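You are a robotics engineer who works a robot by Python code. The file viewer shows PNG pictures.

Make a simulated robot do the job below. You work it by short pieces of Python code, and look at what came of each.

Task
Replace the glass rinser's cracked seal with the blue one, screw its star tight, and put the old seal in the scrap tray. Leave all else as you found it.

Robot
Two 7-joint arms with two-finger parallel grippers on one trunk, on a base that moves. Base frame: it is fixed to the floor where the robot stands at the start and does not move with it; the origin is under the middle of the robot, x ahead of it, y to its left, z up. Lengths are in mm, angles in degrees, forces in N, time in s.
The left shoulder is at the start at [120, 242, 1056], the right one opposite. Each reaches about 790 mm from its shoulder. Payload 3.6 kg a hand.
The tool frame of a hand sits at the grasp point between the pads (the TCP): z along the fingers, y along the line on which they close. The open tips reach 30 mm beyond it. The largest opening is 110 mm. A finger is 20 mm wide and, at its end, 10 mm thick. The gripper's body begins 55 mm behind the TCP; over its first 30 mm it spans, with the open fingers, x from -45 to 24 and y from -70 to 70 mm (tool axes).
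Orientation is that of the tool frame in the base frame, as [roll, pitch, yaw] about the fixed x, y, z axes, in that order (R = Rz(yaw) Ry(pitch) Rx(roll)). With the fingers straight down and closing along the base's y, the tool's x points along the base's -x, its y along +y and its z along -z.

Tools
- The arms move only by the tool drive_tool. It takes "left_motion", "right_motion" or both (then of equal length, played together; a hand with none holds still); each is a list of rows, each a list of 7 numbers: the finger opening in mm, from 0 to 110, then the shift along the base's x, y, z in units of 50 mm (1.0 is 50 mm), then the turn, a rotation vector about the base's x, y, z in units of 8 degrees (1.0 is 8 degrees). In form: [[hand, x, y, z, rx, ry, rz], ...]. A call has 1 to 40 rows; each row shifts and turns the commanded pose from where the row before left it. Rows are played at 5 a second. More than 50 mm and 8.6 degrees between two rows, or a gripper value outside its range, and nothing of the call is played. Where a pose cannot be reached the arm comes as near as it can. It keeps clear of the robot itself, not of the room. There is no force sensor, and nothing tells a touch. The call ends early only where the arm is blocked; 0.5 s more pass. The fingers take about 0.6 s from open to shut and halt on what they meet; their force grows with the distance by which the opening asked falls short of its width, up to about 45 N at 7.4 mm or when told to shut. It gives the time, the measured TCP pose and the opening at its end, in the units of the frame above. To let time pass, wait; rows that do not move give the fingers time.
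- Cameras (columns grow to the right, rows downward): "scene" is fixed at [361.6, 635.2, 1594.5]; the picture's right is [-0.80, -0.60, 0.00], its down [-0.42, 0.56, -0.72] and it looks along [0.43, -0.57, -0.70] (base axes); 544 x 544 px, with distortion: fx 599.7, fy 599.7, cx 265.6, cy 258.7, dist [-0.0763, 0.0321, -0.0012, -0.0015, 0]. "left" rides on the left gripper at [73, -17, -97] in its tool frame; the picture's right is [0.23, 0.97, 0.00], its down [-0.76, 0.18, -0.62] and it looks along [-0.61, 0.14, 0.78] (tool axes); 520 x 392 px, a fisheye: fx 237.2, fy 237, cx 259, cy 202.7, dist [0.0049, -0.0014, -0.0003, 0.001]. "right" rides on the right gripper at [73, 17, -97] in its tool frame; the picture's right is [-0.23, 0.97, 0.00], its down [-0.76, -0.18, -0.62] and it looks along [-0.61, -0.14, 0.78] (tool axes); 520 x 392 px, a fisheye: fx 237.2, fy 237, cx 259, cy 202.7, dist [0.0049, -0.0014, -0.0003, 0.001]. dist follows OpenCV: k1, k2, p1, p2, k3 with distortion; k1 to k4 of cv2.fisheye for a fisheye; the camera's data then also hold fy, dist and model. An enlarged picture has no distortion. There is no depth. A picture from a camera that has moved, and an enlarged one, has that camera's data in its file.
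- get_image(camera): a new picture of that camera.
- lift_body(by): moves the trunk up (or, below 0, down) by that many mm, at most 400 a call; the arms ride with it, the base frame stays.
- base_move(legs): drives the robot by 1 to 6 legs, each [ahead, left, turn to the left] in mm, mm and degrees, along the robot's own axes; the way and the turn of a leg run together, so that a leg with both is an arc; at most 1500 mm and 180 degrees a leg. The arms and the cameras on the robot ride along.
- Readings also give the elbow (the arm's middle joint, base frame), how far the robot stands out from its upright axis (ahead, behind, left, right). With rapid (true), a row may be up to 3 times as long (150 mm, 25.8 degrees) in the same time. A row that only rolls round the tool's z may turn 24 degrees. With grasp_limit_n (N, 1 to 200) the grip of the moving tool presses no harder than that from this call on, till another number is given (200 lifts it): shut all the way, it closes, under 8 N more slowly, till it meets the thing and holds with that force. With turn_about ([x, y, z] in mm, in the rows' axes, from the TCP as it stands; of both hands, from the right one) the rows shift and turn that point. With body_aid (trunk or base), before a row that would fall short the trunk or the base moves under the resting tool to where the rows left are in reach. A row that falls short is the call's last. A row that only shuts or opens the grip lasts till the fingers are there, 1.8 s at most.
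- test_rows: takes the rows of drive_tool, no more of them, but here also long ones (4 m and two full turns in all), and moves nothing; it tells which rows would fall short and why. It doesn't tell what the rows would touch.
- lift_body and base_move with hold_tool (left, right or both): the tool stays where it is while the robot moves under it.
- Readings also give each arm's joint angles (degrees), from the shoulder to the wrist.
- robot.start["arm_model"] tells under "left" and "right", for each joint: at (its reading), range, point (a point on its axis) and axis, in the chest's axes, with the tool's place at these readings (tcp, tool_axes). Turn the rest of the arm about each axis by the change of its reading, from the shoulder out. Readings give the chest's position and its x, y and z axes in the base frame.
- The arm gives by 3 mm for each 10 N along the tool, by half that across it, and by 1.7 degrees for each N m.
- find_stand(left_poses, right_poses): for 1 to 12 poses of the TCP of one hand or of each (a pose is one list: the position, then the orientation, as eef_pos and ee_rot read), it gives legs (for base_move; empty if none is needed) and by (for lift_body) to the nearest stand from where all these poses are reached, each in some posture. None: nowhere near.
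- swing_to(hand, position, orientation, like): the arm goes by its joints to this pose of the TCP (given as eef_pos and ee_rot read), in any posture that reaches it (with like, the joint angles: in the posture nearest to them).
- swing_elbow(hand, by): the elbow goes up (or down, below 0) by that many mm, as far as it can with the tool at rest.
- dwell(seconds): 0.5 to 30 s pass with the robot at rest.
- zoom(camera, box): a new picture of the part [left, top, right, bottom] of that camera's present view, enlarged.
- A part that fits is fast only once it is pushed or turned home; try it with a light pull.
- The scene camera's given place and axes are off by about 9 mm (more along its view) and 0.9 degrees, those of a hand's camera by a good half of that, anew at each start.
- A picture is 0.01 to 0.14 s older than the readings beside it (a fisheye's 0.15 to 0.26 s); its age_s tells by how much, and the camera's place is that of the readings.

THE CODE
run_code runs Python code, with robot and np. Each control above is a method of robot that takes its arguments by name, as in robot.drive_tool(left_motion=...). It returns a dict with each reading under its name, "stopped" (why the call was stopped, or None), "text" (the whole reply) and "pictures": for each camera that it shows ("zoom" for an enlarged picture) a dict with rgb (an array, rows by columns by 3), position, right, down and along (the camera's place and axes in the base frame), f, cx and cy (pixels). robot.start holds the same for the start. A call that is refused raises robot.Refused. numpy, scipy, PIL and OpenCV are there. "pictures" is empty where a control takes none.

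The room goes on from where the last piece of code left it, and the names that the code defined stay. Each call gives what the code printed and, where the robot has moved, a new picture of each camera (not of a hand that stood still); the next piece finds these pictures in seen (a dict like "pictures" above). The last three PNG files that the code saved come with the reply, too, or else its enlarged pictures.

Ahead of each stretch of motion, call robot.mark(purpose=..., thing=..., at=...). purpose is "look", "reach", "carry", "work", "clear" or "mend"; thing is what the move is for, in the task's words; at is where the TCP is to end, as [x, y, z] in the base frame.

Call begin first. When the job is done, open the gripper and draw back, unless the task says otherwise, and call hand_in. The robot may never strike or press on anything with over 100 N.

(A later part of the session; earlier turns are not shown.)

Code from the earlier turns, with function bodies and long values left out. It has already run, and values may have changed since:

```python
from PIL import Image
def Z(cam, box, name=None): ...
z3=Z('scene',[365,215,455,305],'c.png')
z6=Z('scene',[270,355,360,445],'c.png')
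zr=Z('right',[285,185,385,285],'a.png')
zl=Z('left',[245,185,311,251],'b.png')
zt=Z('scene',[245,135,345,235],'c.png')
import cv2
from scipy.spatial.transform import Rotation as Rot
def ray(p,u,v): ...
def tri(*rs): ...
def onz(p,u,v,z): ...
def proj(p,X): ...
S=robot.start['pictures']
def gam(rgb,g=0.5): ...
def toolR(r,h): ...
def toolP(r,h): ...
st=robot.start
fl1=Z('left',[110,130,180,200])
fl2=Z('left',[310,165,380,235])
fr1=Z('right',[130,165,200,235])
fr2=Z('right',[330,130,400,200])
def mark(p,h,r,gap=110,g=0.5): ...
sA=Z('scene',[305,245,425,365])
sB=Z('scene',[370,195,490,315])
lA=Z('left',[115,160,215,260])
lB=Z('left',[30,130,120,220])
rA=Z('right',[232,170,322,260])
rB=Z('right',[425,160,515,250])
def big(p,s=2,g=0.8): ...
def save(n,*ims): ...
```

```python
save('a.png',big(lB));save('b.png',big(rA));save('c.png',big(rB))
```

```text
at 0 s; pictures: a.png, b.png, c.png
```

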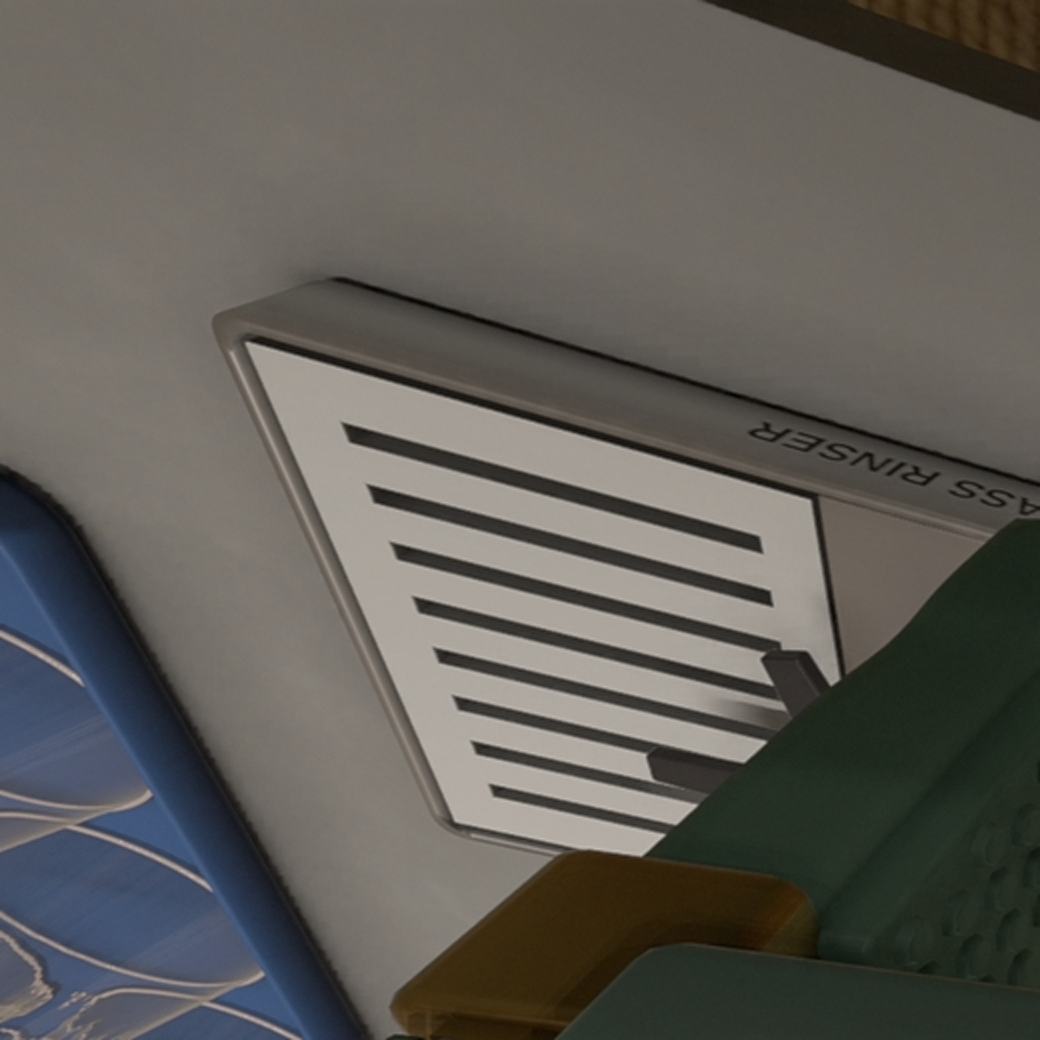

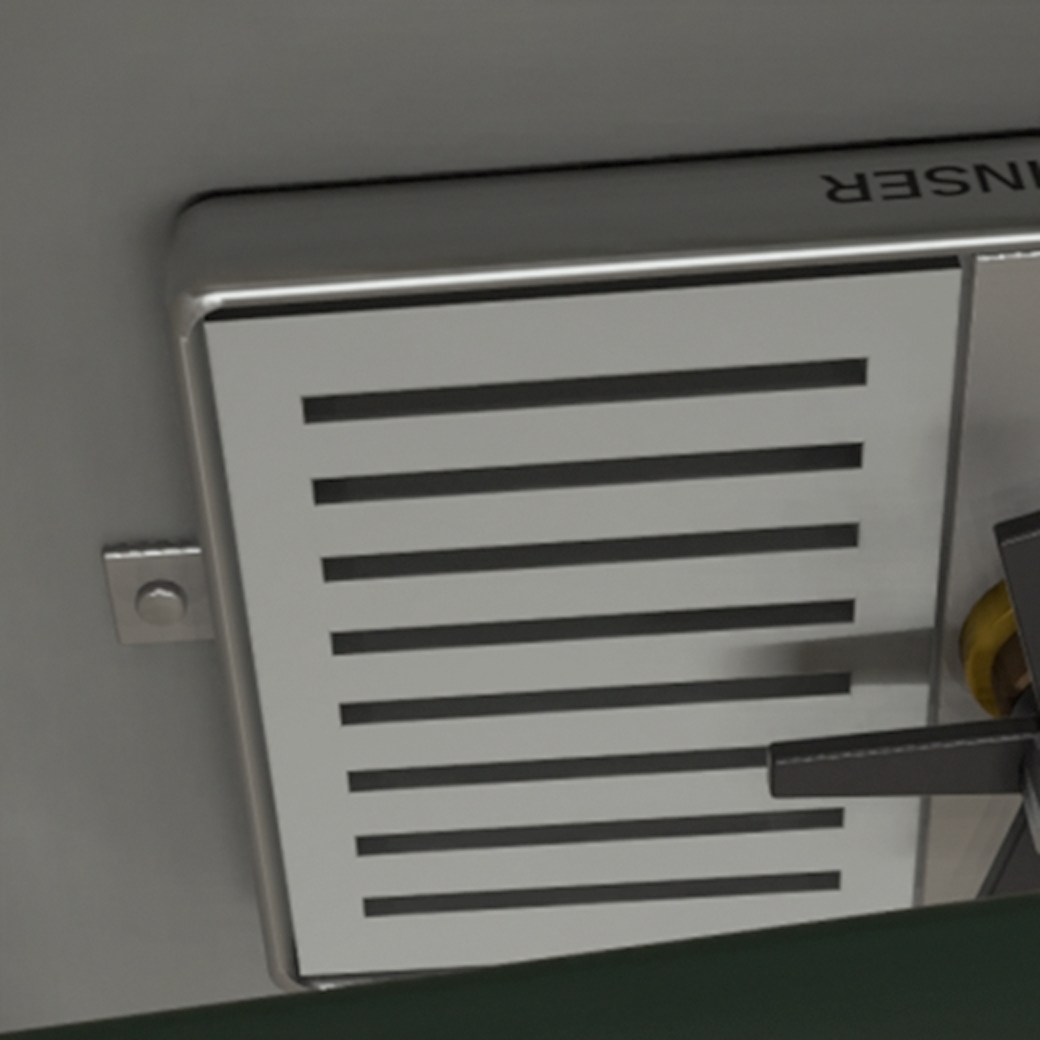

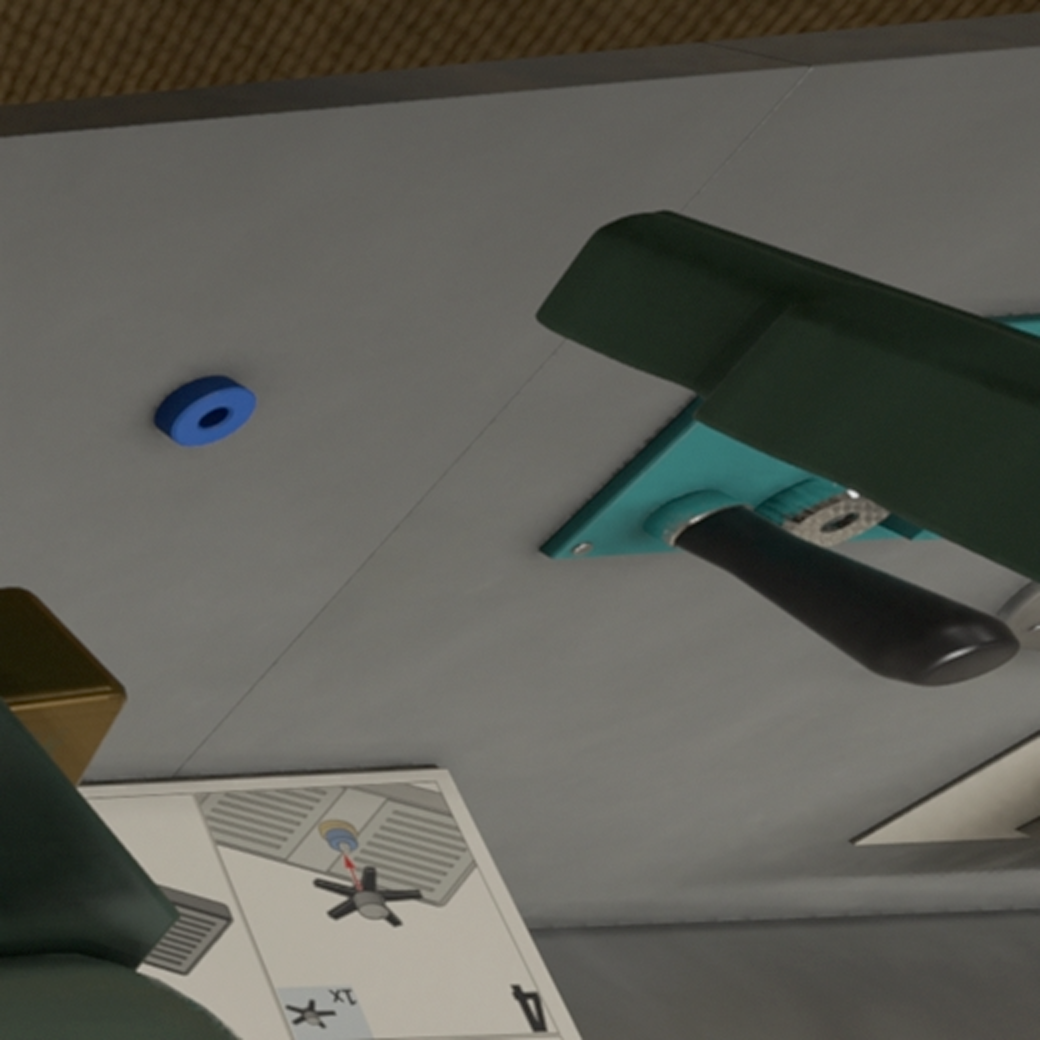

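```python
from scipy.optimize import least_squares
OBS=[]   # (name, cam, picture, reading, u, v, sigma_px)
def ob(name,cam,p,r,u,v,s=1,sig=1.0):
    OBS.append((name,cam,p,r,(u+.5)/s-.5,(v+.5)/s-.5,sig))
def many(cam,p,r,s,d,sig=1.0):
    for k,(u,v) in d.items(): ob(k,cam,p,r,u,v,s,sig)
many('scene',sB,st,2,dict(gR1on=(914,464),gR1of=(891,451),gR1in=(679,685),gR1if=(656,671),gR8on=(404,195),gR8of=(383,185),gRcon=(1019,468),gRcof=(356,122),gRcin=(716,763),gL1in=(469,883),gL1if=(445,868),star=(335,455)))
many('scene',sA,st,2,dict(gL1on=(779,698),gL1of=(753,682),gL8on=(241,350),gL8of=(218,336),gLcof=(106,331),gLcon=(809,790),gL1in=(1059,434),gL1if=(1035,419),gL8in=(528,117),gL8if=(507,104),tabL=(369,680)))
many('left',lB,st,2,dict(gR1on=(341,422),gR1of=(350,442),gR1in=(759,536),gR1if=(763,553),gR8on=(489,784),gR8of=(494,797),gRcon=(245,341),gRcof=(455,824),gRcin=(812,498)))
many('left',lA,st,2,dict(gL1on=(673,385),gL1of=(668,408),gL8on=(592,815),gL8of=(590,831),gLcof=(645,890),gLcon=(764,339),tabL=(814,594)))
many('right',rA,st,2,dict(gR1on=(301,397),gR1of=(305,423),gR1in=(868,357),gR1if=(866,384),gR8on=(363,898),gR8of=(365,917),gR8in=(841,871),gR8if=(839,889),gRcon=(205,322),gRcof=(301,975),gRcin=(961,268)))
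many('right',zr,st,1,dict(gL1in=(292,74),gL1if=(289,87)))
ob('star','right',zr,st,205,270,1,3)
ob('blue','scene',z6,st,278.5,249);ob('blue','left',zl,st,264.5,269);ob('blue','right',rB,st,214,417,2)
ob('seam','left',fl2,st,471,153,1,2);ob('seam','right',rB,st,812,66,2,2);ob('seam','scene',S['scene'],st,640,1043,2,1.5)
FING=[('left',fl1,st,1,-1,390,154),('left',fl1,st,-1,-1,398,314),('left',fl2,st,1,1,203,121),('left',fl2,st,-1,1,120,273),
      ('right',fr1,st,1,-1,345,113),('right',fr1,st,-1,-1,421,258),('right',fr2,st,1,1,101,159),('right',fr2,st,-1,1,96,316)]
CAL={c:np.zeros(6) for c in ('scene','left','right')}
def corr(p,cam,r,cal=None):
    c=(CAL if cal is None else cal)[cam]
    q=dict(p)
    T=np.eye(3) if cam=='scene' else toolR(r,cam)
    dR=Rot.from_rotvec(T@np.radians(c[3:])).as_matrix()
    q['position']=np.array(p['position'])+T@c[:3]
    for k in ('right','down','along'): q[k]=dR@np.array(p[k])
    return q
PTS={}
def solve(verbose=True):
    global CAL,PTS,ZG,FG
    names=sorted({o[0] for o in OBS})
    x0=[*CAL['scene'],*CAL['left'],*CAL['right'],830,9.7,0,30]
    for n in names:
        rs=[ray(corr(o[2],o[1],o[3]),o[4],o[5]) for o in OBS if o[0]==n]
        if n in PTS: x0+=list(PTS[n])
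        elif n[0]=='g' or len(rs)<2: o,d=rs[0];x0+=list(o+d*(830-o[2])/d[2])
        else: x0+=list(tri(*rs)[0])
    def f(x):
        cal=dict(scene=x[:6],left=x[6:12],right=x[12:18]);zg,w,dy,tz=x[18:22]
        P={n:x[22+3*i:25+3*i] for i,n in enumerate(names)}
        res=[];cache={}
        for n,cam,p,r,u,v,sig in OBS:
            if id(p) not in cache: cache[id(p)]=corr(p,cam,r,cal)
            res+=list((proj(cache[id(p)],P[n])[0]-[u,v])/sig)
        for cam,p,r,sx,sy,u,v in FING:
            X=toolP(r,cam)+toolR(r,cam)@np.array([sx*w,sy*(r[cam+'_finger_gap']/2+dy),tz])
            res+=list((proj(corr(p,cam,r,cal),X)[0]-[u,v])/2)
        for n in names:
            if n[0]=='g': res.append((P[n][2]-zg)/0.1)
        res+=list(cal['scene']/[7,7,7,.6,.6,.6])
        for c in ('left','right'): res+=list(cal[c]/[3,3,3,.35,.35,.35])
        res+=[(w-9.7)/.5,dy/1,(tz-30)/.7]
        return np.array(res)
    s=least_squares(f,np.array(x0,float),loss='soft_l1',f_scale=2)
    x=s.x;CAL=dict(scene=x[:6],left=x[6:12],right=x[12:18]);ZG=x[18];FG=x[19:22]
    PTS={n:x[22+3*i:25+3*i] for i,n in enumerate(names)}
    if verbose:
        with np.printoptions(precision=2):
            print(CAL,x[18:22]);print('rms',np.sqrt(np.mean(s.fun**2)))
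            for i,o in enumerate(OBS):
                if np.abs(s.fun[2*i:2*i+2]).max()>2: print('out',o[0],o[1],s.fun[2*i:2*i+2])
            print('fing',s.fun[2*len(OBS):2*len(OBS)+2*len(FING)])
        for n in names: print(n,PTS[n],end='; ')
solve()
```

```text
{'scene': array([-2.76, -2.27, -2.09, -0.83, -0.29,  0.11]), 'left': array([ 0.3 ,  2.07,  5.85, -0.56, -0.02, -0.4 ]), 'right': array([ 3.56,  0.72, -0.46,  0.42, -0.34, -0.45])} [845.72   9.52   0.36  29.77]
rms 0.44197436146679864
fing [ 0.15  0.43 -0.31  1.45 -0.19 -0.71  0.28 -0.83 -0.34  0.43  0.15 -1.
 -0.36 -0.24  0.64  0.5 ]
blue [598.1 179.9 829.2]; gL1if [567.  -94.8 845.7]; gL1in [561.3 -93.8 845.7]; gL1of [578.5  -3.8 845.7]; gL1on [572.8  -3.  845.7]; gL8if [ 692.1 -110.6  845.7]; gL8in [ 686.8 -109.9  845.7]; gL8of [703.6 -19.6 845.7]; gL8on [698.1 -19.  845.7]; gLcof [721.8  -7.7 845.7]; gLcon [558.4  12.8 845.7]; gR1if [ 557.5 -169.6  845.7]; gR1in [ 552.  -168.8  845.7]; gR1of [ 546.2 -260.7  845.7]; gR1on [ 540.6 -260.1  845.7]; gR8if [ 682.7 -185.8  845.7]; gR8in [ 677.5 -184.9  845.7]; gR8of [ 671.5 -276.7  845.7]; gR8on [ 666.  -276.   845.7]; gRcin [ 537.  -152.8  845.7]; gRcof [ 686.4 -293.1  845.7]; gRcon [ 522.3 -271.8  845.7]; seam [490.7 330.  816.7]; star [ 622.1 -140.5  890. ]; tabL [642.7  20.7 823.2];
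at 0 s; pictures: none, as the robot has not moved
```

```python
C=lambda p,cam,r=st:corr(p,cam,r)
z3c=C(z3,'scene');zrc=C(zr,'right');ztc=C(zt,'scene');Sc=C(S['scene'],'scene')
print('arm near',tri(ray(z3c,432,275),ray(zrc,167,155)))
print('arm left',tri(ray(z3c,250,349),ray(zrc,317,180)))
print('arm right',tri(ray(z3c,346,131),ray(zrc,68,250)))
def circ(im,p,c,r,z,col=(255,0,0),s=1,n=48):
    a=np.linspace(0,2*np.pi,n,endpoint=False)
    q=proj(p,np.stack([c[0]+r*np.cos(a),c[1]+r*np.sin(a),z+0*a],1))
    for u,v in q: cv2.circle(im,(int(round(((u+.5)*s-.5)*16)),int(round(((v+.5)*s-.5)*16))),20,col,-1,cv2.LINE_AA,4)
AX=np.array([622.1,-140.0])
zs=Z('scene',[383,228,428,273]);zsc=C(zs,'scene')
zr2=Z('right',[307,210,347,250]);zr2c=C(zr2,'right')
ims=[]
for p in (zsc,zr2c):
    im=big(p,1.5,0.6)
    circ(im,p,AX,16,890,s=1.5);circ(im,p,AX,16,875,(0,255,0),s=1.5);circ(im,p,AX,20,851,(0,255,255),s=1.5);circ(im,p,AX,15,851,(255,0,255),s=1.5)
    ims.append(im)
save('a.png',*ims)
save('b.png',big(zsc,1.5,.55),big(zr2c,1.5,.55))
ims=[]
for p in (C(z6,'scene'),C(zl,'left')):
    im=big(p,1.5,0.7);circ(im,p,PTS['blue'],15,829.2,s=1.5);circ(im,p,PTS['blue'],15,817,(0,255,0),s=1.5);circ(im,p,PTS['blue'],5.5,829.2,(255,255,0),s=1.5,n=16);ims.append(im[200:600,200:620])
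save('c.png',*ims)
for uv in [(280,118),(438,200),(243,330),(86,238)]: print('tray rim',onz(ztc,*uv,843))
print('tray base',onz(ztc,243,384,817))
for uv in [(107,803),(500,527),(640,1043),(445,375),(935,420),(645,275)]: print('scene',uv,onz(Sc,uv[0]/2,uv[1]/2,817))
Sr=C(S['right'],'right');Sl=C(S['left'],'left')
print('base front',tri(ray(Sr,790/3,58/3),ray(Sl,860/3,45/3)),[onz(Sr,890/3,55/3,z) for z in (100,200,300)])
print('edge',[onz(Sr,u/3,v/3,817) for u,v in [(900,396),(500,430),(1400,410)]])
```

```text
arm near (array([ 566.8, -150.5,  875.9]), [0.5943878871258573, 0.594387887125631])
arm left (array([595.3, -91.7, 874.7]), [0.9181936367314081, 0.9181936367316044])
arm right (array([ 615.6, -195. ,  874.4]), [0.8145331923540656, 0.8145331923539664])
tray rim [ 972.1 -308.7  843. ]
tray rim [ 889.2 -299.   843. ]
tray rim [ 902.4 -183.2  843. ]
tray rim [ 985.2 -194.3  843. ]
tray base [ 901.8 -183.8  817. ]
scene (107, 803) [913.7 420.7 817. ]
scene (500, 527) [861.4   3.1 817. ]
scene (640, 1043) [491.9 330.5 817. ]
scene (445, 375) [1053.1 -147.3  817. ]
scene (935, 420) [ 598.2 -396.3  817. ]
scene (645, 275) [ 990.1 -446.3  817. ]
base front (array([ 510.9, -163.3, 2962.4]), [119.34000150356545, 119.34000150356553]) [array([199.1, -27.5, 100. ]), array([206. , -43.2, 200. ]), array([212.9, -58.9, 300. ])]
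edge [array([ 428.4, -165.4,  817. ]), array([ 394.8, -391.1,  817. ]), array([478.3, 200.1, 817. ])]
at 0 s; pictures: a.png, b.png, c.png
```

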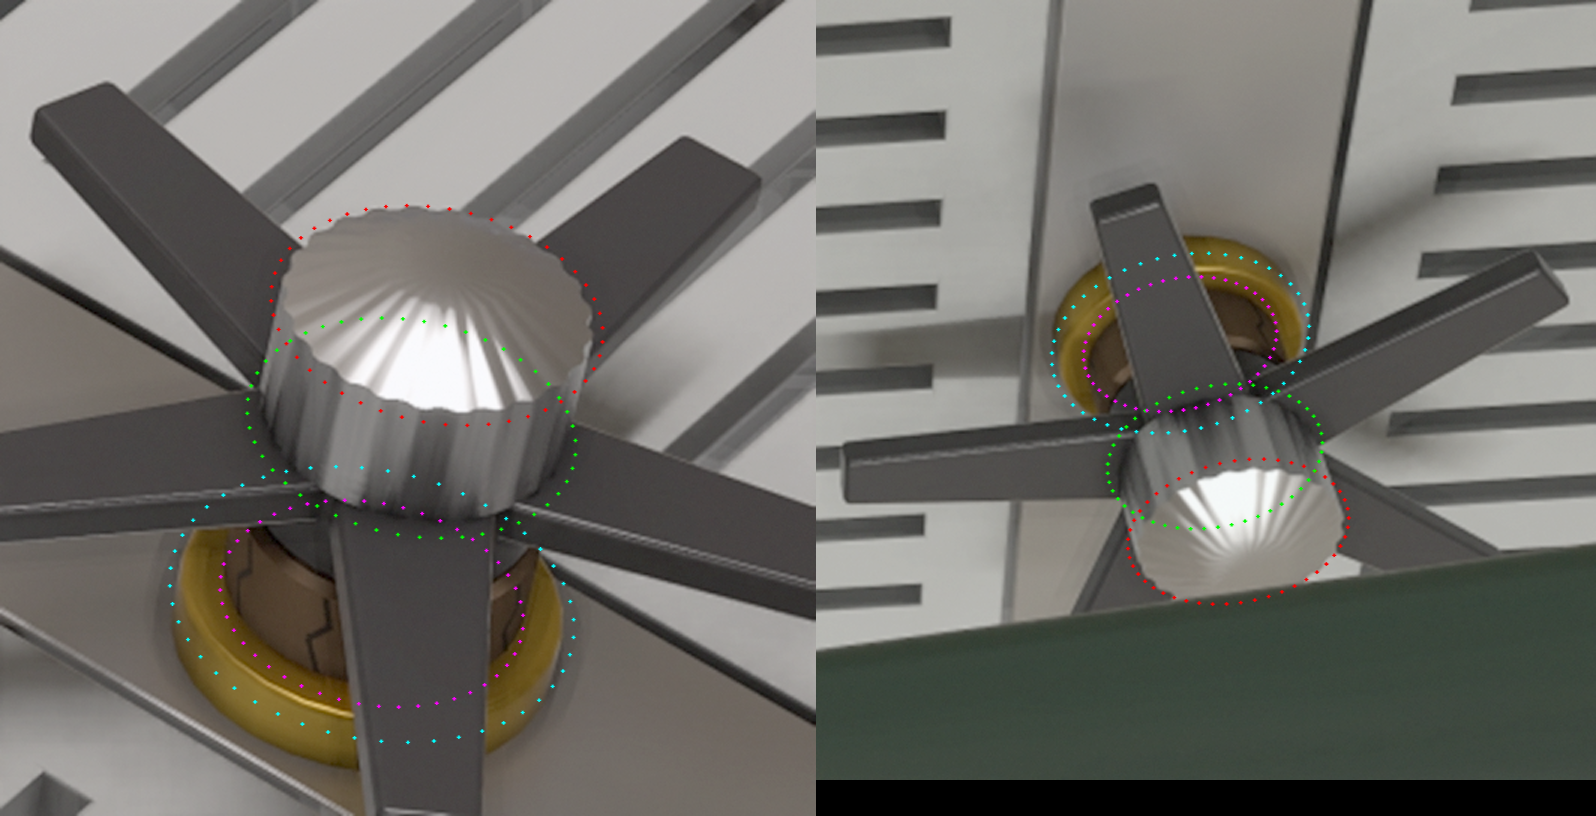

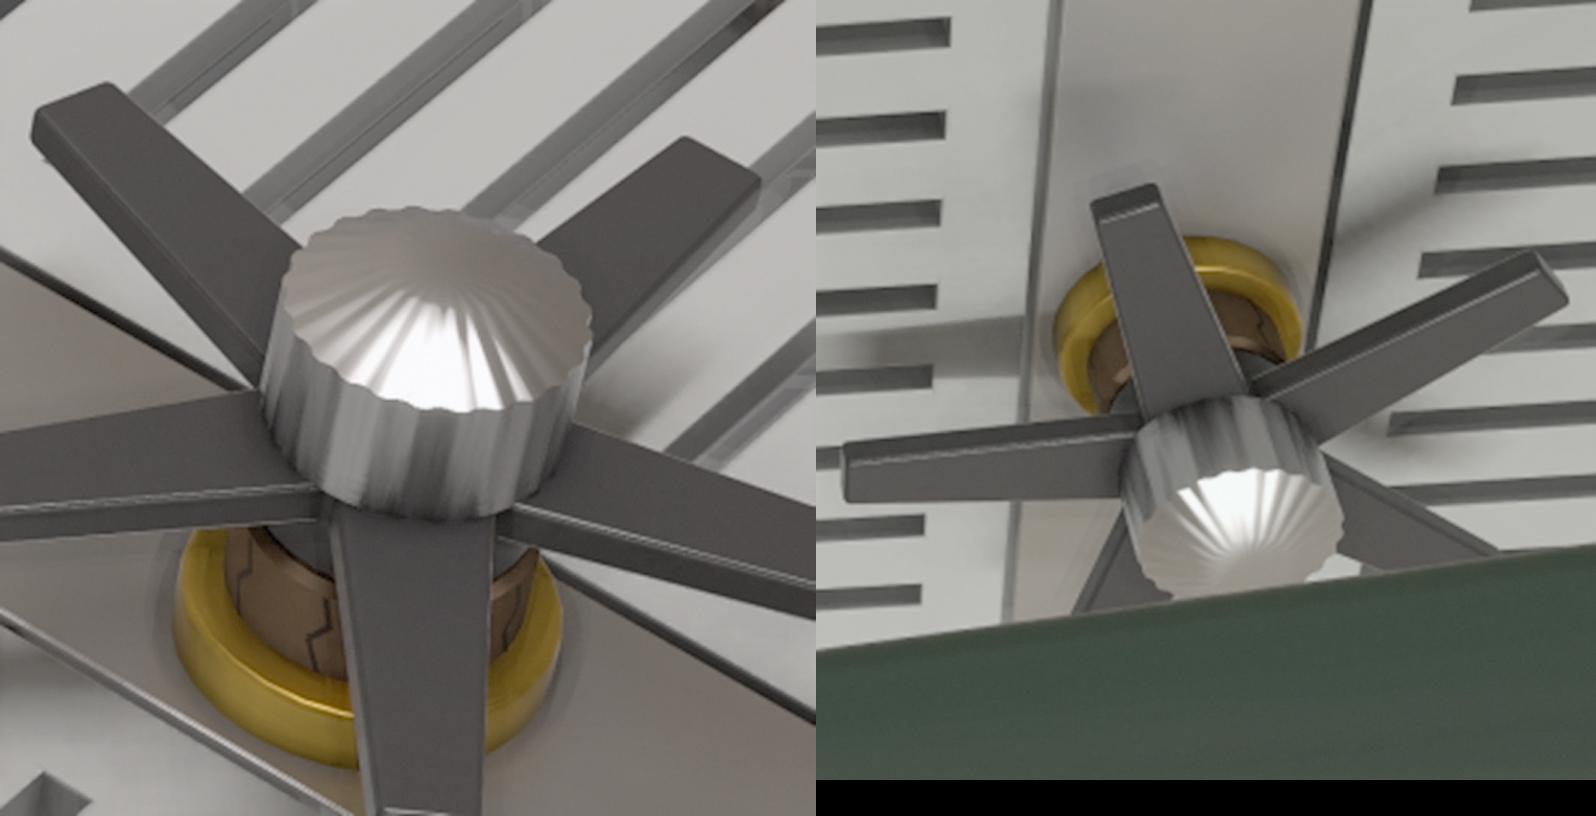

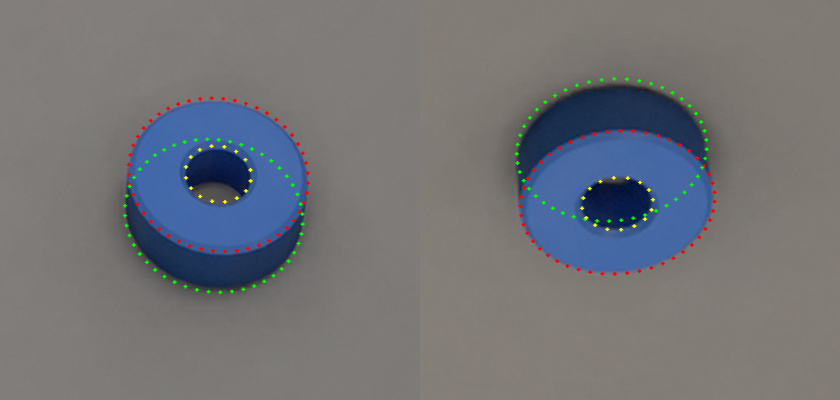

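```python
D=[180,0,180]
Lp=[[622,-140,907]+D,[622,-140,980]+D]
Rp=[[622,-140,883]+D,[598,180,848]+D,[598,180,920]+D]
for tray in ([930,-243,853,180,0,180],[930,-243,853,180,15,180],[930,-243,853,180,-15,180],[925,-243,856,180,25,180]):
    r=robot.find_stand(left_poses=Lp,right_poses=Rp+[tray])
    print(tray,Rot.from_euler('xyz',tray[3:],degrees=True).as_matrix()[:,2]*100,r['text'])
print(robot.find_stand(left_poses=Lp,right_poses=Rp)['text'])
print(st['text'])
```

```text
[930, -243, 853, 180, 0, 180] [   0.    0. -100.] legs: [[300.0, -75.0, 0.0], [0.0, 0.0, 15.0]]
by: 200.0
[930, -243, 853, 180, 15, 180] [ 25.9   0.  -96.6] legs: [[375.0, 75.0, 0.0], [0.0, 0.0, -15.0]]
by: 200.0
[930, -243, 853, 180, -15, 180] [-25.9   0.  -96.6] legs: None
by: None
[925, -243, 856, 180, 25, 180] [ 42.3   0.  -90.6] legs: [[300.0, 75.0, 0.0], [0.0, 0.0, -15.0]]
by: 100.0
legs: [[300.0, 75.0, 0.0], [0.0, 0.0, -15.0]]
by: 100.0
time_s: 0.0
left_eef_pos: [402.2, 88.6, 1047.6]
left_ee_rot: [-179.9, -0.2, -179.8]
left_finger_gap: 110.0
left_joint angles: [128.8, 29.4, -78.2, 115.9, -106.2, 125.8, -132.9]
left_elbow: [381.1, 370.4, 1169.8]
right_eef_pos: [350.2, -215.0, 1081.4]
right_ee_rot: [-179.9, -0.1, -180.0]
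right_finger_gap: 110.0
right_joint angles: [132.6, 53.6, -70.5, 128.1, -105.7, 141.6, -150.8]
right_elbow: [302.4, -476.7, 1157.2]
trunk travel left (down, up): [-175.0, 588.0]
robot x, y, heading: [-0.7, 1.8, 0.1]
stands out: [468.0, 270.0, 434.0, 546.0]
chest position: [101.7, 0.9, 1062.1]
chest axes: [[0.9595, 0.0, -0.2819], [0.0, 1.0, 0.0001], [0.2819, -0.0001, 0.9595]]
at 0 s; pictures: scene
```

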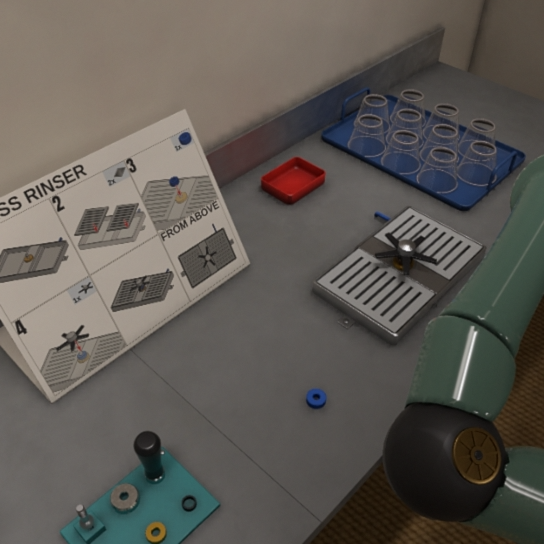

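```python
AM=st['arm_model']
def fk(h,q,full=False):
    m=AM[h];R=np.eye(3);t=np.zeros(3);pts=[]
    for i in range(7):
        a=np.array(m['axis'][i]);a=a/np.linalg.norm(a);p=np.array(m['point'][i])
        pts.append(R@p+t)
        Ri=Rot.from_rotvec(a*np.radians(q[i]-m['at'][i])).as_matrix()
        t=R@(p-Ri@p)+t;R=R@Ri
    T=R@np.array(m['tool_axes']).T
    return (R@np.array(m['tcp'])+t,T,pts) if full else (R@np.array(m['tcp'])+t,T)
def Rz(a): return Rot.from_euler('z',a,degrees=True).as_matrix()
CH0=np.array(st['chest position']);CA0=np.array(st['chest axes']).T
def ik(h,P,Rt,stand,q0=None,dz=0):
    cp=Rz(stand[2])@(CH0+[0,0,dz])+[stand[0],stand[1],0];ca=Rz(stand[2])@CA0
    Pc=ca.T@(np.array(P)-cp);Rc=ca.T@Rt
    rg=np.array(AM[h]['range']);lo,hi=rg[:,0].copy(),rg[:,1].copy();lo[6]=-720;hi[6]=720
    mid=(rg[:,0]+rg[:,1])/2;half=(rg[:,1]-rg[:,0])/2
    def f(q):
        p,T=fk(h,q)
        return np.r_[p-Pc,200*Rot.from_matrix(T@Rc.T).as_rotvec(),0.5*((q-mid)/half)[:6]**6]
    s=least_squares(f,np.array(AM[h]['at'] if q0 is None else q0),bounds=(lo,hi))
    el=ca@fk(h,s.x,True)[2][3]+cp
    return s.x,np.linalg.norm(s.fun[:6]),el
def E(r,p,y): return Rot.from_euler('xyz',[r,p,y],degrees=True).as_matrix()
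np.set_printoptions(linewidth=160)
print(CA0@fk('left',AM['left']['at'])[0]+CH0, CA0@fk('left',AM['left']['at'])[1])
for stand in ([200,0,0],[200,20,0],[200,-20,4],[230,0,0]):
  for dz in (0,80):
    print(stand,dz)
    for n,h,P,Rt in [('star','left',[622,-140,907],E(180,0,180)),('starup','left',[622,-140,970],E(180,0,180)),('old','right',[622,-140,883],E(180,0,180)),('blue','right',[598,180,848],E(180,0,180)),('tray','right',[920,-243,853],E(180,15,180))]:
        q,e,el=ik(h,P,Rt,stand,dz=dz);print('  ',n,q,round(e,1),el)
# free space seen in front of the trunk at counter height
for cam,p in (('right',Sr),('left',Sl)):
    print(cam,[onz(p,u,0,800)[:2] for u in range(200,440,40)])
```

```text
[ 401.3   90.2 1049.2] [[-1. -0. -0.]
 [-0.  1. -0.]
 [ 0. -0. -1.]]
[200, 0, 0] 0
   star [ 117.4  -12.1  -93.3   82.8 -111.   103.7 -118.4] 0.0 [ 614.1  149.  1112.3]
   starup [ 126.5  -12.1  -91.3   79.7 -103.6  106.9 -122.7] 0.0 [ 601.1  148.7 1159.1]
   old [ 118.6   40.8 -100.1  127.5 -114.4   99.6 -125.1] 0.0 [ 570.5 -422.9 1106. ]
   blue [ 106.5  -19.6  -93.6   77.6 -122.   104.5 -115.8] 0.0 [ 604.6 -108.8 1055.5]
   tray [ 109.6   28.  -101.3   59.  -114.4   83.3 -171.9] 0.0 [ 609.  -362.2 1067.3]
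[200, 0, 0] 80
   star [ 106.   -12.4  -97.    82.8 -120.3  100.  -115.6] 0.0 [ 618.7  147.4 1131.2]
   starup [ 114.9  -12.1  -94.    83.1 -113.1  102.9 -117.6] 0.0 [ 616.2  148.8 1179.1]
   old [ 109.7   39.4 -106.9  126.1 -123.9   91.3 -120. ] 0.0 [ 579.  -417.4 1143.4]
   blue [  94.3  -19.9  -97.4   74.3 -131.4  101.  -115.8] 0.0 [ 596.7 -107.2 1073.8]
   tray [ 101.    26.  -101.4   54.8 -114.7   74.3 -169.2] 0.0 [ 611.4 -352.  1104. ]
[200, 20, 0] 0
   star [ 116.5  -15.9  -92.6   77.5 -112.5  105.2 -120.3] 0.0 [ 607.9  149.  1107. ]
   starup [ 126.2  -16.1  -91.    74.3 -104.4  108.  -124.5] 0.0 [ 594.8  148.1 1155.3]
   old [ 118.5   44.9 -100.1  128.8 -115.2  100.5 -128.2] 0.0 [ 557.3 -420.5 1102.7]
   blue [ 107.7  -15.7  -94.7   83.1 -120.1  102.7 -113.3] 0.0 [ 612.7 -108.1 1061.4]
   tray [ 109.4   30.1 -101.    58.8 -114.2   83.2 -174.1] 0.0 [ 604.6 -352.3 1066.4]
[200, 20, 0] 80
   star [ 104.4  -16.1  -95.6   77.5 -122.4  102.1 -118. ] 0.0 [ 611.6  148.  1124.3]
   starup [ 113.9  -16.   -93.1   77.8 -114.7  104.6 -119.6] 0.0 [ 609.9  148.9 1173.4]
   old [ 109.4   43.6 -106.8  127.4 -124.7   92.  -123. ] 0.0 [ 565.7 -415.5 1141.2]
   blue [  96.2  -16.2  -99.    80.  -129.    99.  -112.8] 0.0 [ 606.5 -106.1 1080.7]
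   tray [ 100.8   28.  -100.9   54.5 -114.3   74.1 -171.5] 0.0 [ 607.3 -342.  1103.4]
[200, -20, 4] 0
   star [ 117.2  -13.8  -92.8   82.3 -111.5  104.  -121.2] 0.0 [ 600.5  148.3 1111. ]
   starup [ 126.7  -13.8  -91.    79.2 -103.4  106.8 -125.4] 0.0 [ 587.2  147.4 1159.5]
   old [ 118.7   43.  -100.   130.1 -114.8   99.9 -120.8] 0.0 [ 592.7 -426.2 1104.8]
   blue [ 106.9  -17.9  -94.1   77.4 -121.1  103.8 -113.3] 0.0 [ 615.4 -108.2 1057.7]
   tray [ 110.5   34.2 -102.1   66.2 -116.    83.5 -166.7] 0.0 [ 620.5 -384.1 1070.5]
[200, -20, 4] 80
   star [ 105.3  -14.1  -96.3   82.3 -121.4  101.  -118.8] 0.0 [ 605.   147.3 1128. ]
   starup [ 114.6  -13.8  -93.5   82.6 -113.7  103.5 -120.5] 0.0 [ 602.7  148.3 1177.4]
   old [ 109.6   41.6 -107.2  128.7 -124.8   91.6 -115.6] 0.0 [ 601.  -420.1 1142.5]
   blue [  95.2  -18.4  -97.8   74.1 -129.8   99.9 -113. ] 0.0 [ 608.1 -106.5 1077.4]
   tray [ 101.8   32.3 -102.4   62.4 -116.6   74.2 -163.3] 0.0 [ 623.6 -374.9 1108.6]
[230, 0, 0] 0
   star [ 118.   -12.2  -92.8   88.4 -110.4  102.6 -112.1] 0.0 [ 643.1  148.1 1115.9]
   starup [ 127.7  -12.   -90.5   85.5 -101.9  105.  -116.4] 0.0 [ 628.9  149.3 1165.5]
   old [ 118.9   41.6  -99.7  133.7 -114.6   99.3 -119.6] 0.0 [ 597.7 -426.4 1107. ]
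   blue [ 106.3  -20.   -93.5   82.9 -122.5  104.7 -110.1] 0.0 [ 633.6 -106.7 1055. ]
   tray [ 111.1   33.9 -102.4   71.6 -116.6   83.1 -164.8] 0.0 [ 624.8 -390.9 1073.1]
[230, 0, 0] 80
   star [ 106.   -12.6  -96.9   88.4 -121.   100.1 -109.8] 0.0 [ 648.4  146.2 1131.3]
   starup [ 115.4  -12.3  -93.6   88.8 -112.8  102.2 -111.4] 0.0 [ 645.5  147.7 1181.9]
   old [ 110.    40.  -108.   132.3 -125.7   91.4 -114.3] 0.0 [ 607.1 -420.2 1144. ]
   blue [  93.6  -20.1  -97.8   79.7 -132.9  102.1 -110.5] 0.0 [ 625.5 -106.3 1070.5]
   tray [ 102.5   32.1 -103.2   68.  -117.7   73.9 -161.1] 0.0 [ 628.6 -382.5 1111.4]
right [array([ 184.1, -267.2]), array([ 202.1, -211.2]), array([ 214.6, -155.4]), array([221.9, -97.2]), array([224.2, -33.7]), array([220.8,  38.7])]
left [array([281.2, -12.1]), array([273.4,  39.8]), array([261.2,  89.6]), array([243.9, 139.6]), array([220.2, 192.1]), array([188.2, 249.9])]
at 0 s; pictures: none, as the robot has not moved
```

```python
robot.mark(purpose='reach',thing="glass rinser's star",at=[622,-140,907])
r=robot.base_move(legs=[[195,13,0]])
print(r['text'])
```

```text
time_s: 3.4
left_eef_pos: [597.9, 103.3, 1048.4]
left_ee_rot: [180.0, -0.2, -179.8]
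left_finger_gap: 110.0
left_joint angles: [128.8, 29.4, -78.3, 115.9, -106.2, 125.8, -133.0]
left_elbow: [577.8, 381.8, 1168.9]
right_eef_pos: [546.6, -203.1, 1081.1]
right_ee_rot: [-179.9, -0.1, -179.9]
right_finger_gap: 110.0
right_joint angles: [132.5, 53.6, -70.5, 128.1, -105.7, 141.6, -150.8]
right_elbow: [499.9, -462.4, 1156.0]
trunk travel left (down, up): [-175.0, 588.0]
robot x, y, heading: [192.8, 14.3, 0.0]
stands out: [467.0, 311.0, 434.0, 546.0]
chest position: [297.8, 12.5, 1060.8]
chest axes: [[0.9595, 0.0007, -0.2816], [-0.0006, 1.0, 0.0002], [0.2816, 0.0, 0.9595]]
at 3 s; pictures: scene, right, left
```

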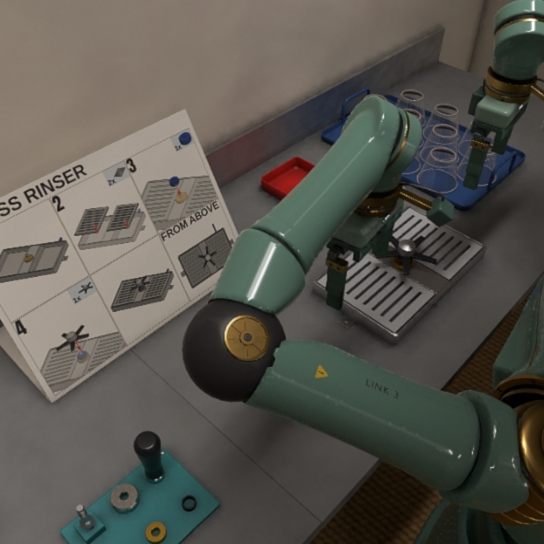

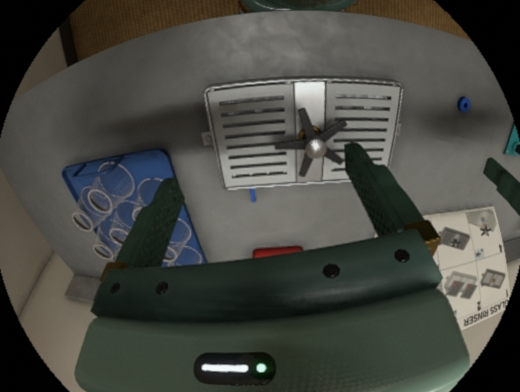

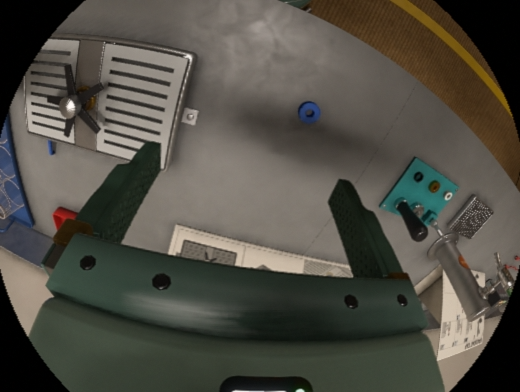

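```python
r1=r
def zoom_at(cam,r,X,half,base=None):
    p=corr((base or seen)[cam],cam,r);u,v=proj(p,X)[0]
    W,H=(544,544) if cam=='scene' else (520,392)
    l=int(np.clip(round(u-half),0,W-2*half));t=int(np.clip(round(v-half),0,H-2*half))
    return Z(cam,[l,t,l+2*half,t+2*half])
def autoobs(cam,p,r,names,win=7,tol=7,add=True,skip=()):
    g=cv2.cvtColor(p['rgb'],cv2.COLOR_RGB2GRAY).astype(np.float32);im=big(p,2);pc=corr(p,cam,r)
    for n in names:
        if n in skip: continue
        q=proj(pc,PTS[n])[0]
        if not(12<q[0]<g.shape[1]-12 and 12<q[1]<g.shape[0]-12): continue
        c=cv2.cornerSubPix(g,np.array([[q]],np.float32),(win,win),(-1,-1),(3,40,0.01))[0,0]
        c=cv2.cornerSubPix(g,np.array([[c]],np.float32),(4,4),(-1,-1),(3,40,0.01))[0,0]
        d=np.linalg.norm(c-q)
        cv2.circle(im,(int(q[0]*2+1),int(q[1]*2+1)),2,(255,0,0),-1)
        cv2.circle(im,(int(c[0]*2+1),int(c[1]*2+1)),6,(0,255,0),1)
        cv2.putText(im,n[1:],(int(c[0]*2+8),int(c[1]*2+4)),0,0.4,(255,255,0),1)
        print(n,c-q,end='; ')
        if add and 1e-3<d<tol: ob(n,cam,p,r,float(c[0]),float(c[1]))
    print();return im
GN=[n for n in PTS if n[0]=='g' and n[2]!='c']
r1a=zoom_at('right',r1,[612,-215,846],58);r1b=zoom_at('right',r1,[625,-70,846],58)
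l1a=zoom_at('left',r1,[630,-60,846],60);l1b=zoom_at('left',r1,[615,-190,846],48)
save('a.png',autoobs('right',r1a,r1,GN,add=False),autoobs('right',r1b,r1,GN,add=False))
save('b.png',autoobs('left',l1a,r1,GN,add=False),autoobs('left',l1b,r1,GN,add=False))
l1c=zoom_at('left',r1,PTS['blue'],30);r1c=zoom_at('right',r1,PTS['blue'],25);r1d=zoom_at('right',r1,[622,-140,880],35)
im1=big(l1c,1);circ(im1,corr(l1c,'left',r1),PTS['blue'],15,829.2)
im2=big(r1c,1);circ(im2,corr(r1c,'right',r1),PTS['blue'],15,829.2)
im3=big(r1d,1);circ(im3,corr(r1d,'right',r1),AX,15,890.5)
save('c.png',im1,im2,im3)
```

```text
gR1if [0.  1.4]; gR1in [0.2 0. ]; gR1of [0.4 0.1]; gR1on [ 1.3 -1.5]; gR8if [ 0.  -1.3]; gR8in [-0.6 -2. ]; gR8of [ 0.4 -1.9]; gR8on [ 0.2 -2.1]; 
gL1if [-1.7  1.2]; gL1in [-3.1  7.3]; gL1of [-2.8  1.9]; gL1on [-2.7  1.6]; gL8if [-1.6 -0.3]; gL8in [-1.7 -0.7]; gL8of [-0. -0.]; gL8on [-5.3 -6.9]; 
gL1if [-2.4 -3.4]; gL1in [-3.2 -4. ]; gL1of [-1.1 -2.1]; gL1on [-0.8 -2.5]; gL8if [-2.1 -1.7]; gL8in [-2.4 -2.4]; gL8of [ 0. -0.]; gL8on [-0. -0.]; gR8if [ 0. -0.]; gR8in [-0.  0.]; 
gL1if [-1.3 -2.1]; gL1in [-1.8 -2.2]; gL1of [-0.8 -1.3]; gL1on [-1.5  5.9]; gR1if [-2.1 -2.3]; gR1in [-2.6 -2.8]; gR1of [-3.7 -3.5]; gR1on [-3.8 -4.1]; gR8if [0. 0.]; gR8in [-0. -0.]; gR8of [0. 0.]; gR8on [-2.4 -1.9];
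at 3 s; pictures: c.png
```

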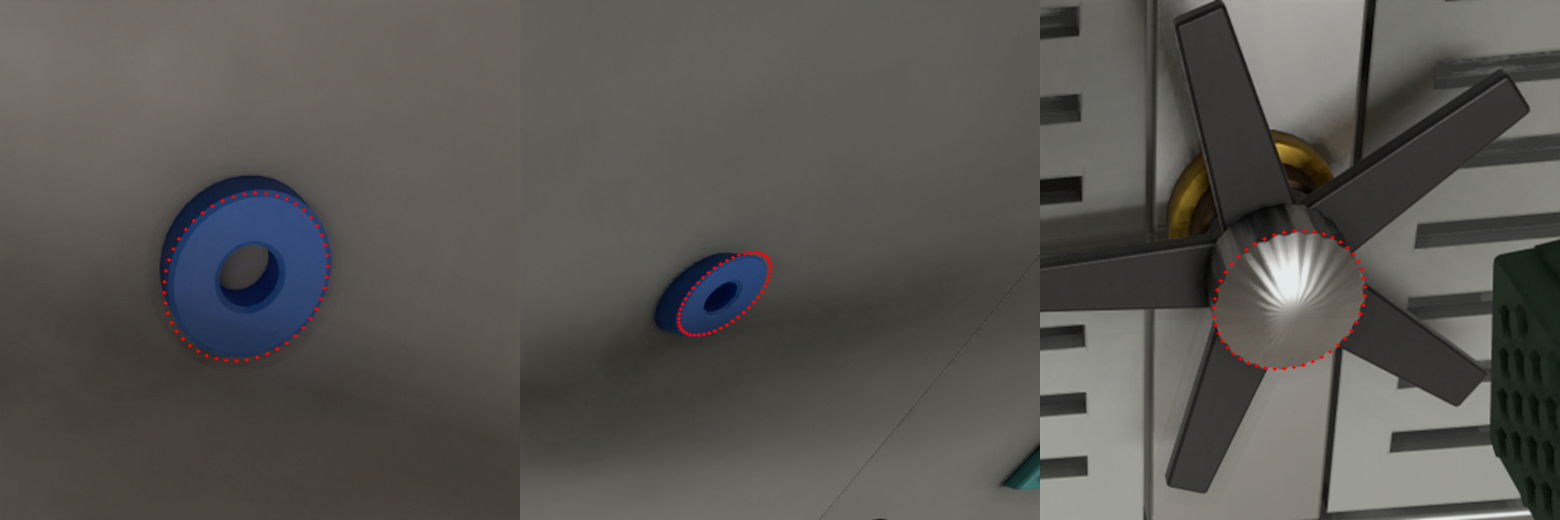

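```python
autoobs('right',r1a,r1,GN);autoobs('right',r1b,r1,GN,skip=('gL1in','gL8of','gL8on'))
autoobs('left',l1a,r1,GN,skip=('gL8of','gL8on','gR8if','gR8in'));autoobs('left',l1b,r1,GN,skip=('gL1on','gR8if','gR8in','gR8of'))
ob('blue','left',l1c,r1,250,274,1,1.5);ob('blue','right',r1c,r1,203,294,1,1.5);ob('star','right',r1d,r1,249.5,299,1,1.5)
def pp(p,X):
    X=np.atleast_2d(X)-p['position'];z=X@p['along']
    return np.stack([p['f']*(X@p['right'])/z+p['cx'],p['f']*(X@p['down'])/z+p['cy']],1) if 'model' not in p else proj(p,X+p['position'])
def solve(verbose=True):
    global CAL,PTS,ZG,FG,NU
    names=sorted({o[0] for o in OBS});views=sorted({(o[1],o[3]['time_s']) for o in OBS if o[1]!='scene'})
    x0=[*CAL['scene'],*CAL['left'],*CAL['right'],ZG,*FG]
    for n in names:
        x0+=list(PTS[n] if n in PTS else tri(*[ray(corr(o[2],o[1],o[3]),o[4],o[5]) for o in OBS if o[0]==n])[0])
    k=len(x0);x0+=[0]*6*len(views)
    grp={}
    for o in OBS: grp.setdefault(id(o[2]),[]).append(o)
    order=[o for g in grp.values() for o in g]
    def f(x):
        cal=dict(scene=x[:6],left=x[6:12],right=x[12:18]);zg,w,dy,tz=x[18:22]
        P={n:x[22+3*i:25+3*i] for i,n in enumerate(names)};nu=x[k:].reshape(-1,6)
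        res=[]
        for g in grp.values():
            _,cam,p,r=g[0][:4];c=cal[cam]+(0 if cam=='scene' else nu[views.index((cam,r['time_s']))])
            q=corr(p,cam,r,{cam:c})
            res+=list(((pp(q,np.array([P[o[0]] for o in g]))-[o[4:6] for o in g])/np.array([[o[6]] for o in g])).ravel())
        for cam,p,r,sx,sy,u,v in FING:
            X=toolP(r,cam)+toolR(r,cam)@np.array([sx*w,sy*(r[cam+'_finger_gap']/2+dy),tz])
            res+=list((pp(corr(p,cam,r,cal),X)[0]-[u,v])/2)
        res+=[(P[n][2]-zg)/0.1 for n in names if n[0]=='g']
        res+=list(cal['scene']/[7,7,7,.6,.6,.6])
        for c in ('left','right'): res+=list(cal[c]/[3,3,3,.35,.35,.35])
        res+=[(w-9.7)/.5,dy/1,(tz-30)/.7]+list((nu/[.3,.3,.3,.06,.06,.06]).ravel())
        return np.array(res)
    s=least_squares(f,np.array(x0,float),loss='soft_l1',f_scale=2,max_nfev=25)
    x=s.x;CAL=dict(scene=x[:6],left=x[6:12],right=x[12:18]);ZG=x[18];FG=x[19:22]
    PTS={n:x[22+3*i:25+3*i] for i,n in enumerate(names)};NU=dict(zip(views,x[k:].reshape(-1,6)))
    with np.printoptions(precision=2):
        print(CAL,x[18:22]);print('rms',np.sqrt(np.mean(s.fun**2)))
        for i,o in enumerate(order):
            if np.abs(s.fun[2*i:2*i+2]).max()>2: print('out',o[0],o[1],o[3]['time_s'],s.fun[2*i:2*i+2])
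        print('fing',s.fun[2*len(OBS):2*len(OBS)+2*len(FING)]);print(NU)
        print('centre',np.mean([PTS[n] for n in GN],0),'star',PTS['star'],'blue',PTS['blue'])
solve()
def yawR(y,pitch=0): return Rot.from_euler('y',-pitch,degrees=True).as_matrix()@E(180,0,y)
from scipy.interpolate import PchipInterpolator
def path(P0,R0,g0,wps,n,gaps=None):
    """smooth rows through waypoints [(P,R or None)], eased at both ends"""
    Ps=[np.array(P0,float)]+[np.array(w,float) for w in wps[0]]
    d=np.r_[0,np.cumsum([max(np.linalg.norm(b-a),1e-3) for a,b in zip(Ps,Ps[1:])])];d/=d[-1]
    sp=PchipInterpolator(d,np.array(Ps));t=np.linspace(0,1,n+1);s=0.35*t+0.65*(1-np.cos(np.pi*t))/2
    X=sp(s);rv=Rot.from_matrix(wps[1]@R0.T).as_rotvec()
    frac=wps[2] if len(wps)>2 else 1.0
    tt=np.clip(t/frac,0,1);sr=0.5*tt+0.5*(1-np.cos(np.pi*tt))/2
    g1=g0 if gaps is None else gaps
    return [[float(g0+(g1-g0)*min(1,t[i+1]/0.8))]+list((X[i+1]-X[i])/50)+list(np.degrees(rv)*(sr[i+1]-sr[i])/8) for i in range(n)]
def chk(rows): a=np.array(rows);return 'max step %.1f mm %.1f deg'%(np.linalg.norm(a[:,1:4],axis=1).max()*50,np.linalg.norm(a[:,4:],axis=1).max()*8)
Lrows=path(toolP(r1,'left'),toolR(r1,'left'),110,([[612,-30,1015],[622,-140,945]],yawR(137)),12,60)
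Rrows=path(toolP(r1,'right'),toolR(r1,'right'),110,([[540,-300,1075],[535,-375,1060]],yawR(180)),8,60);Rrows+=[[60,0,0,0,0,0,0]]*4
print(chk(Lrows),chk(Rrows));print(robot.test_rows(left_motion=Lrows,right_motion=Rrows)['text'])
```

```text
gR1if [0.  1.4]; gR1in [0.2 0. ]; gR1of [0.4 0.1]; gR1on [ 1.3 -1.5]; gR8if [ 0.  -1.3]; gR8in [-0.6 -2. ]; gR8of [ 0.4 -1.9]; gR8on [ 0.2 -2.1]; 
gL1if [-1.7  1.2]; gL1of [-2.8  1.9]; gL1on [-2.7  1.6]; gL8if [-1.6 -0.3]; gL8in [-1.7 -0.7]; 
gL1if [-2.4 -3.4]; gL1in [-3.2 -4. ]; gL1of [-1.1 -2.1]; gL1on [-0.8 -2.5]; gL8if [-2.1 -1.7]; gL8in [-2.4 -2.4]; 
gL1if [-1.3 -2.1]; gL1in [-1.8 -2.2]; gL1of [-0.8 -1.3]; gR1if [-2.1 -2.3]; gR1in [-2.6 -2.8]; gR1of [-3.7 -3.5]; gR1on [-3.8 -4.1]; gR8on [-2.4 -1.9]; 
{'scene': array([-2.37, -3.79, -2.31, -0.79, -0.26,  0.09]), 'left': array([ 0.72,  1.71,  5.55, -0.65, -0.09, -0.45]), 'right': array([ 3.77,  0.48, -1.26,  0.31, -0.24, -0.5 ])} [846.33   9.56   0.61  29.82]
rms 0.46604927335383234
fing [ 0.07  0.45 -0.44  1.5   0.04 -0.61  0.4  -0.83 -0.15  0.38  0.21 -0.95 -0.56 -0.26  0.42  0.44]
{('left', 0.0): array([ 0.26, -0.03, -0.17, -0.01,  0.03,  0.05]), ('left', 3.4): array([-0.2 ,  0.  ,  0.32, -0.02, -0.03, -0.01]), ('right', 0.0): array([-0.18, -0.02,  0.11,  0.01, -0.01, -0.  ]), ('right', 3.4): array([ 0.12,  0.06, -0.24,  0.  , -0.01, -0.02])}
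centre [ 621.2  -139.42  846.33] star [ 620.88 -139.35  891.22] blue [596.94 180.16 830.8 ]
max step 29.7 mm 4.6 deg max step 29.2 mm 0.0 deg
right hand would fall short: row 5, 6, 7, 8 (row 5: joint 1, 7 at its end (1 is at the shoulder); short by 21.0 mm and 0.0 degrees; another posture of the arm reaches the last pose; with body_aid the robot looks for a place from which the rows are in reach)
at 3 s; pictures: scene
```

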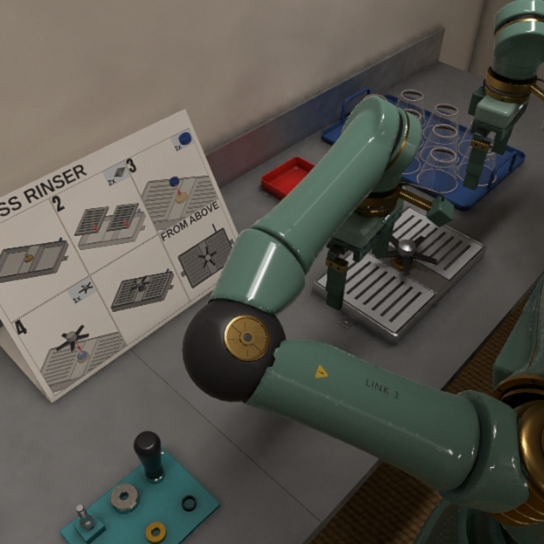

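```python
AX=np.array([621.0,-139.4])
Lrows=path(toolP(r1,'left'),toolR(r1,'left'),110,([[612,-30,1015],[*AX,945]],yawR(139)),12,60)
Rrows=path(toolP(r1,'right'),toolR(r1,'right'),110,([[555,-295,1065],[565,-365,1035]],yawR(150)),8,60);Rrows+=[[60,0,0,0,0,0,0]]*4
t=robot.test_rows(left_motion=Lrows,right_motion=Rrows)['text'];print(t)
if 'short' not in t.replace('no row falls short','').replace('none would fall short',''):
    robot.mark(purpose='reach',thing="glass rinser's star",at=[621,-139,908])
    r2=robot.drive_tool(left_motion=Lrows,right_motion=Rrows);print(r2['text'])
```

```text
every row is in reach
time_s: 6.3
left_eef_pos: [620.9, -140.3, 944.0]
left_ee_rot: [-179.8, 0.2, 139.1]
left_finger_gap: 60.1
left_joint angles: [120.7, -14.4, -90.2, 77.6, -110.2, 108.2, -163.7]
left_elbow: [597.6, 147.4, 1131.0]
right_eef_pos: [563.8, -363.4, 1034.5]
right_ee_rot: [179.8, 0.3, 150.0]
right_finger_gap: 60.1
right_joint angles: [140.3, 83.3, -90.0, 125.4, -129.5, 152.1, -166.3]
right_elbow: [371.1, -535.9, 1096.7]
left joints allow a turn about the tool's z of: [10.0, -360.0]
right joints allow a turn about the tool's z of: [340.0, 0.0]
trunk travel left (down, up): [-175.0, 588.0]
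robot x, y, heading: [192.7, 14.3, 0.0]
stands out: [487.0, 311.0, 307.0, 614.0]
chest position: [296.9, 12.6, 1062.7]
chest axes: [[0.96, 0.0007, -0.2802], [-0.0007, 1.0, 0.0002], [0.2802, 0.0, 0.96]]
at 6 s; pictures: scene, right, left
```

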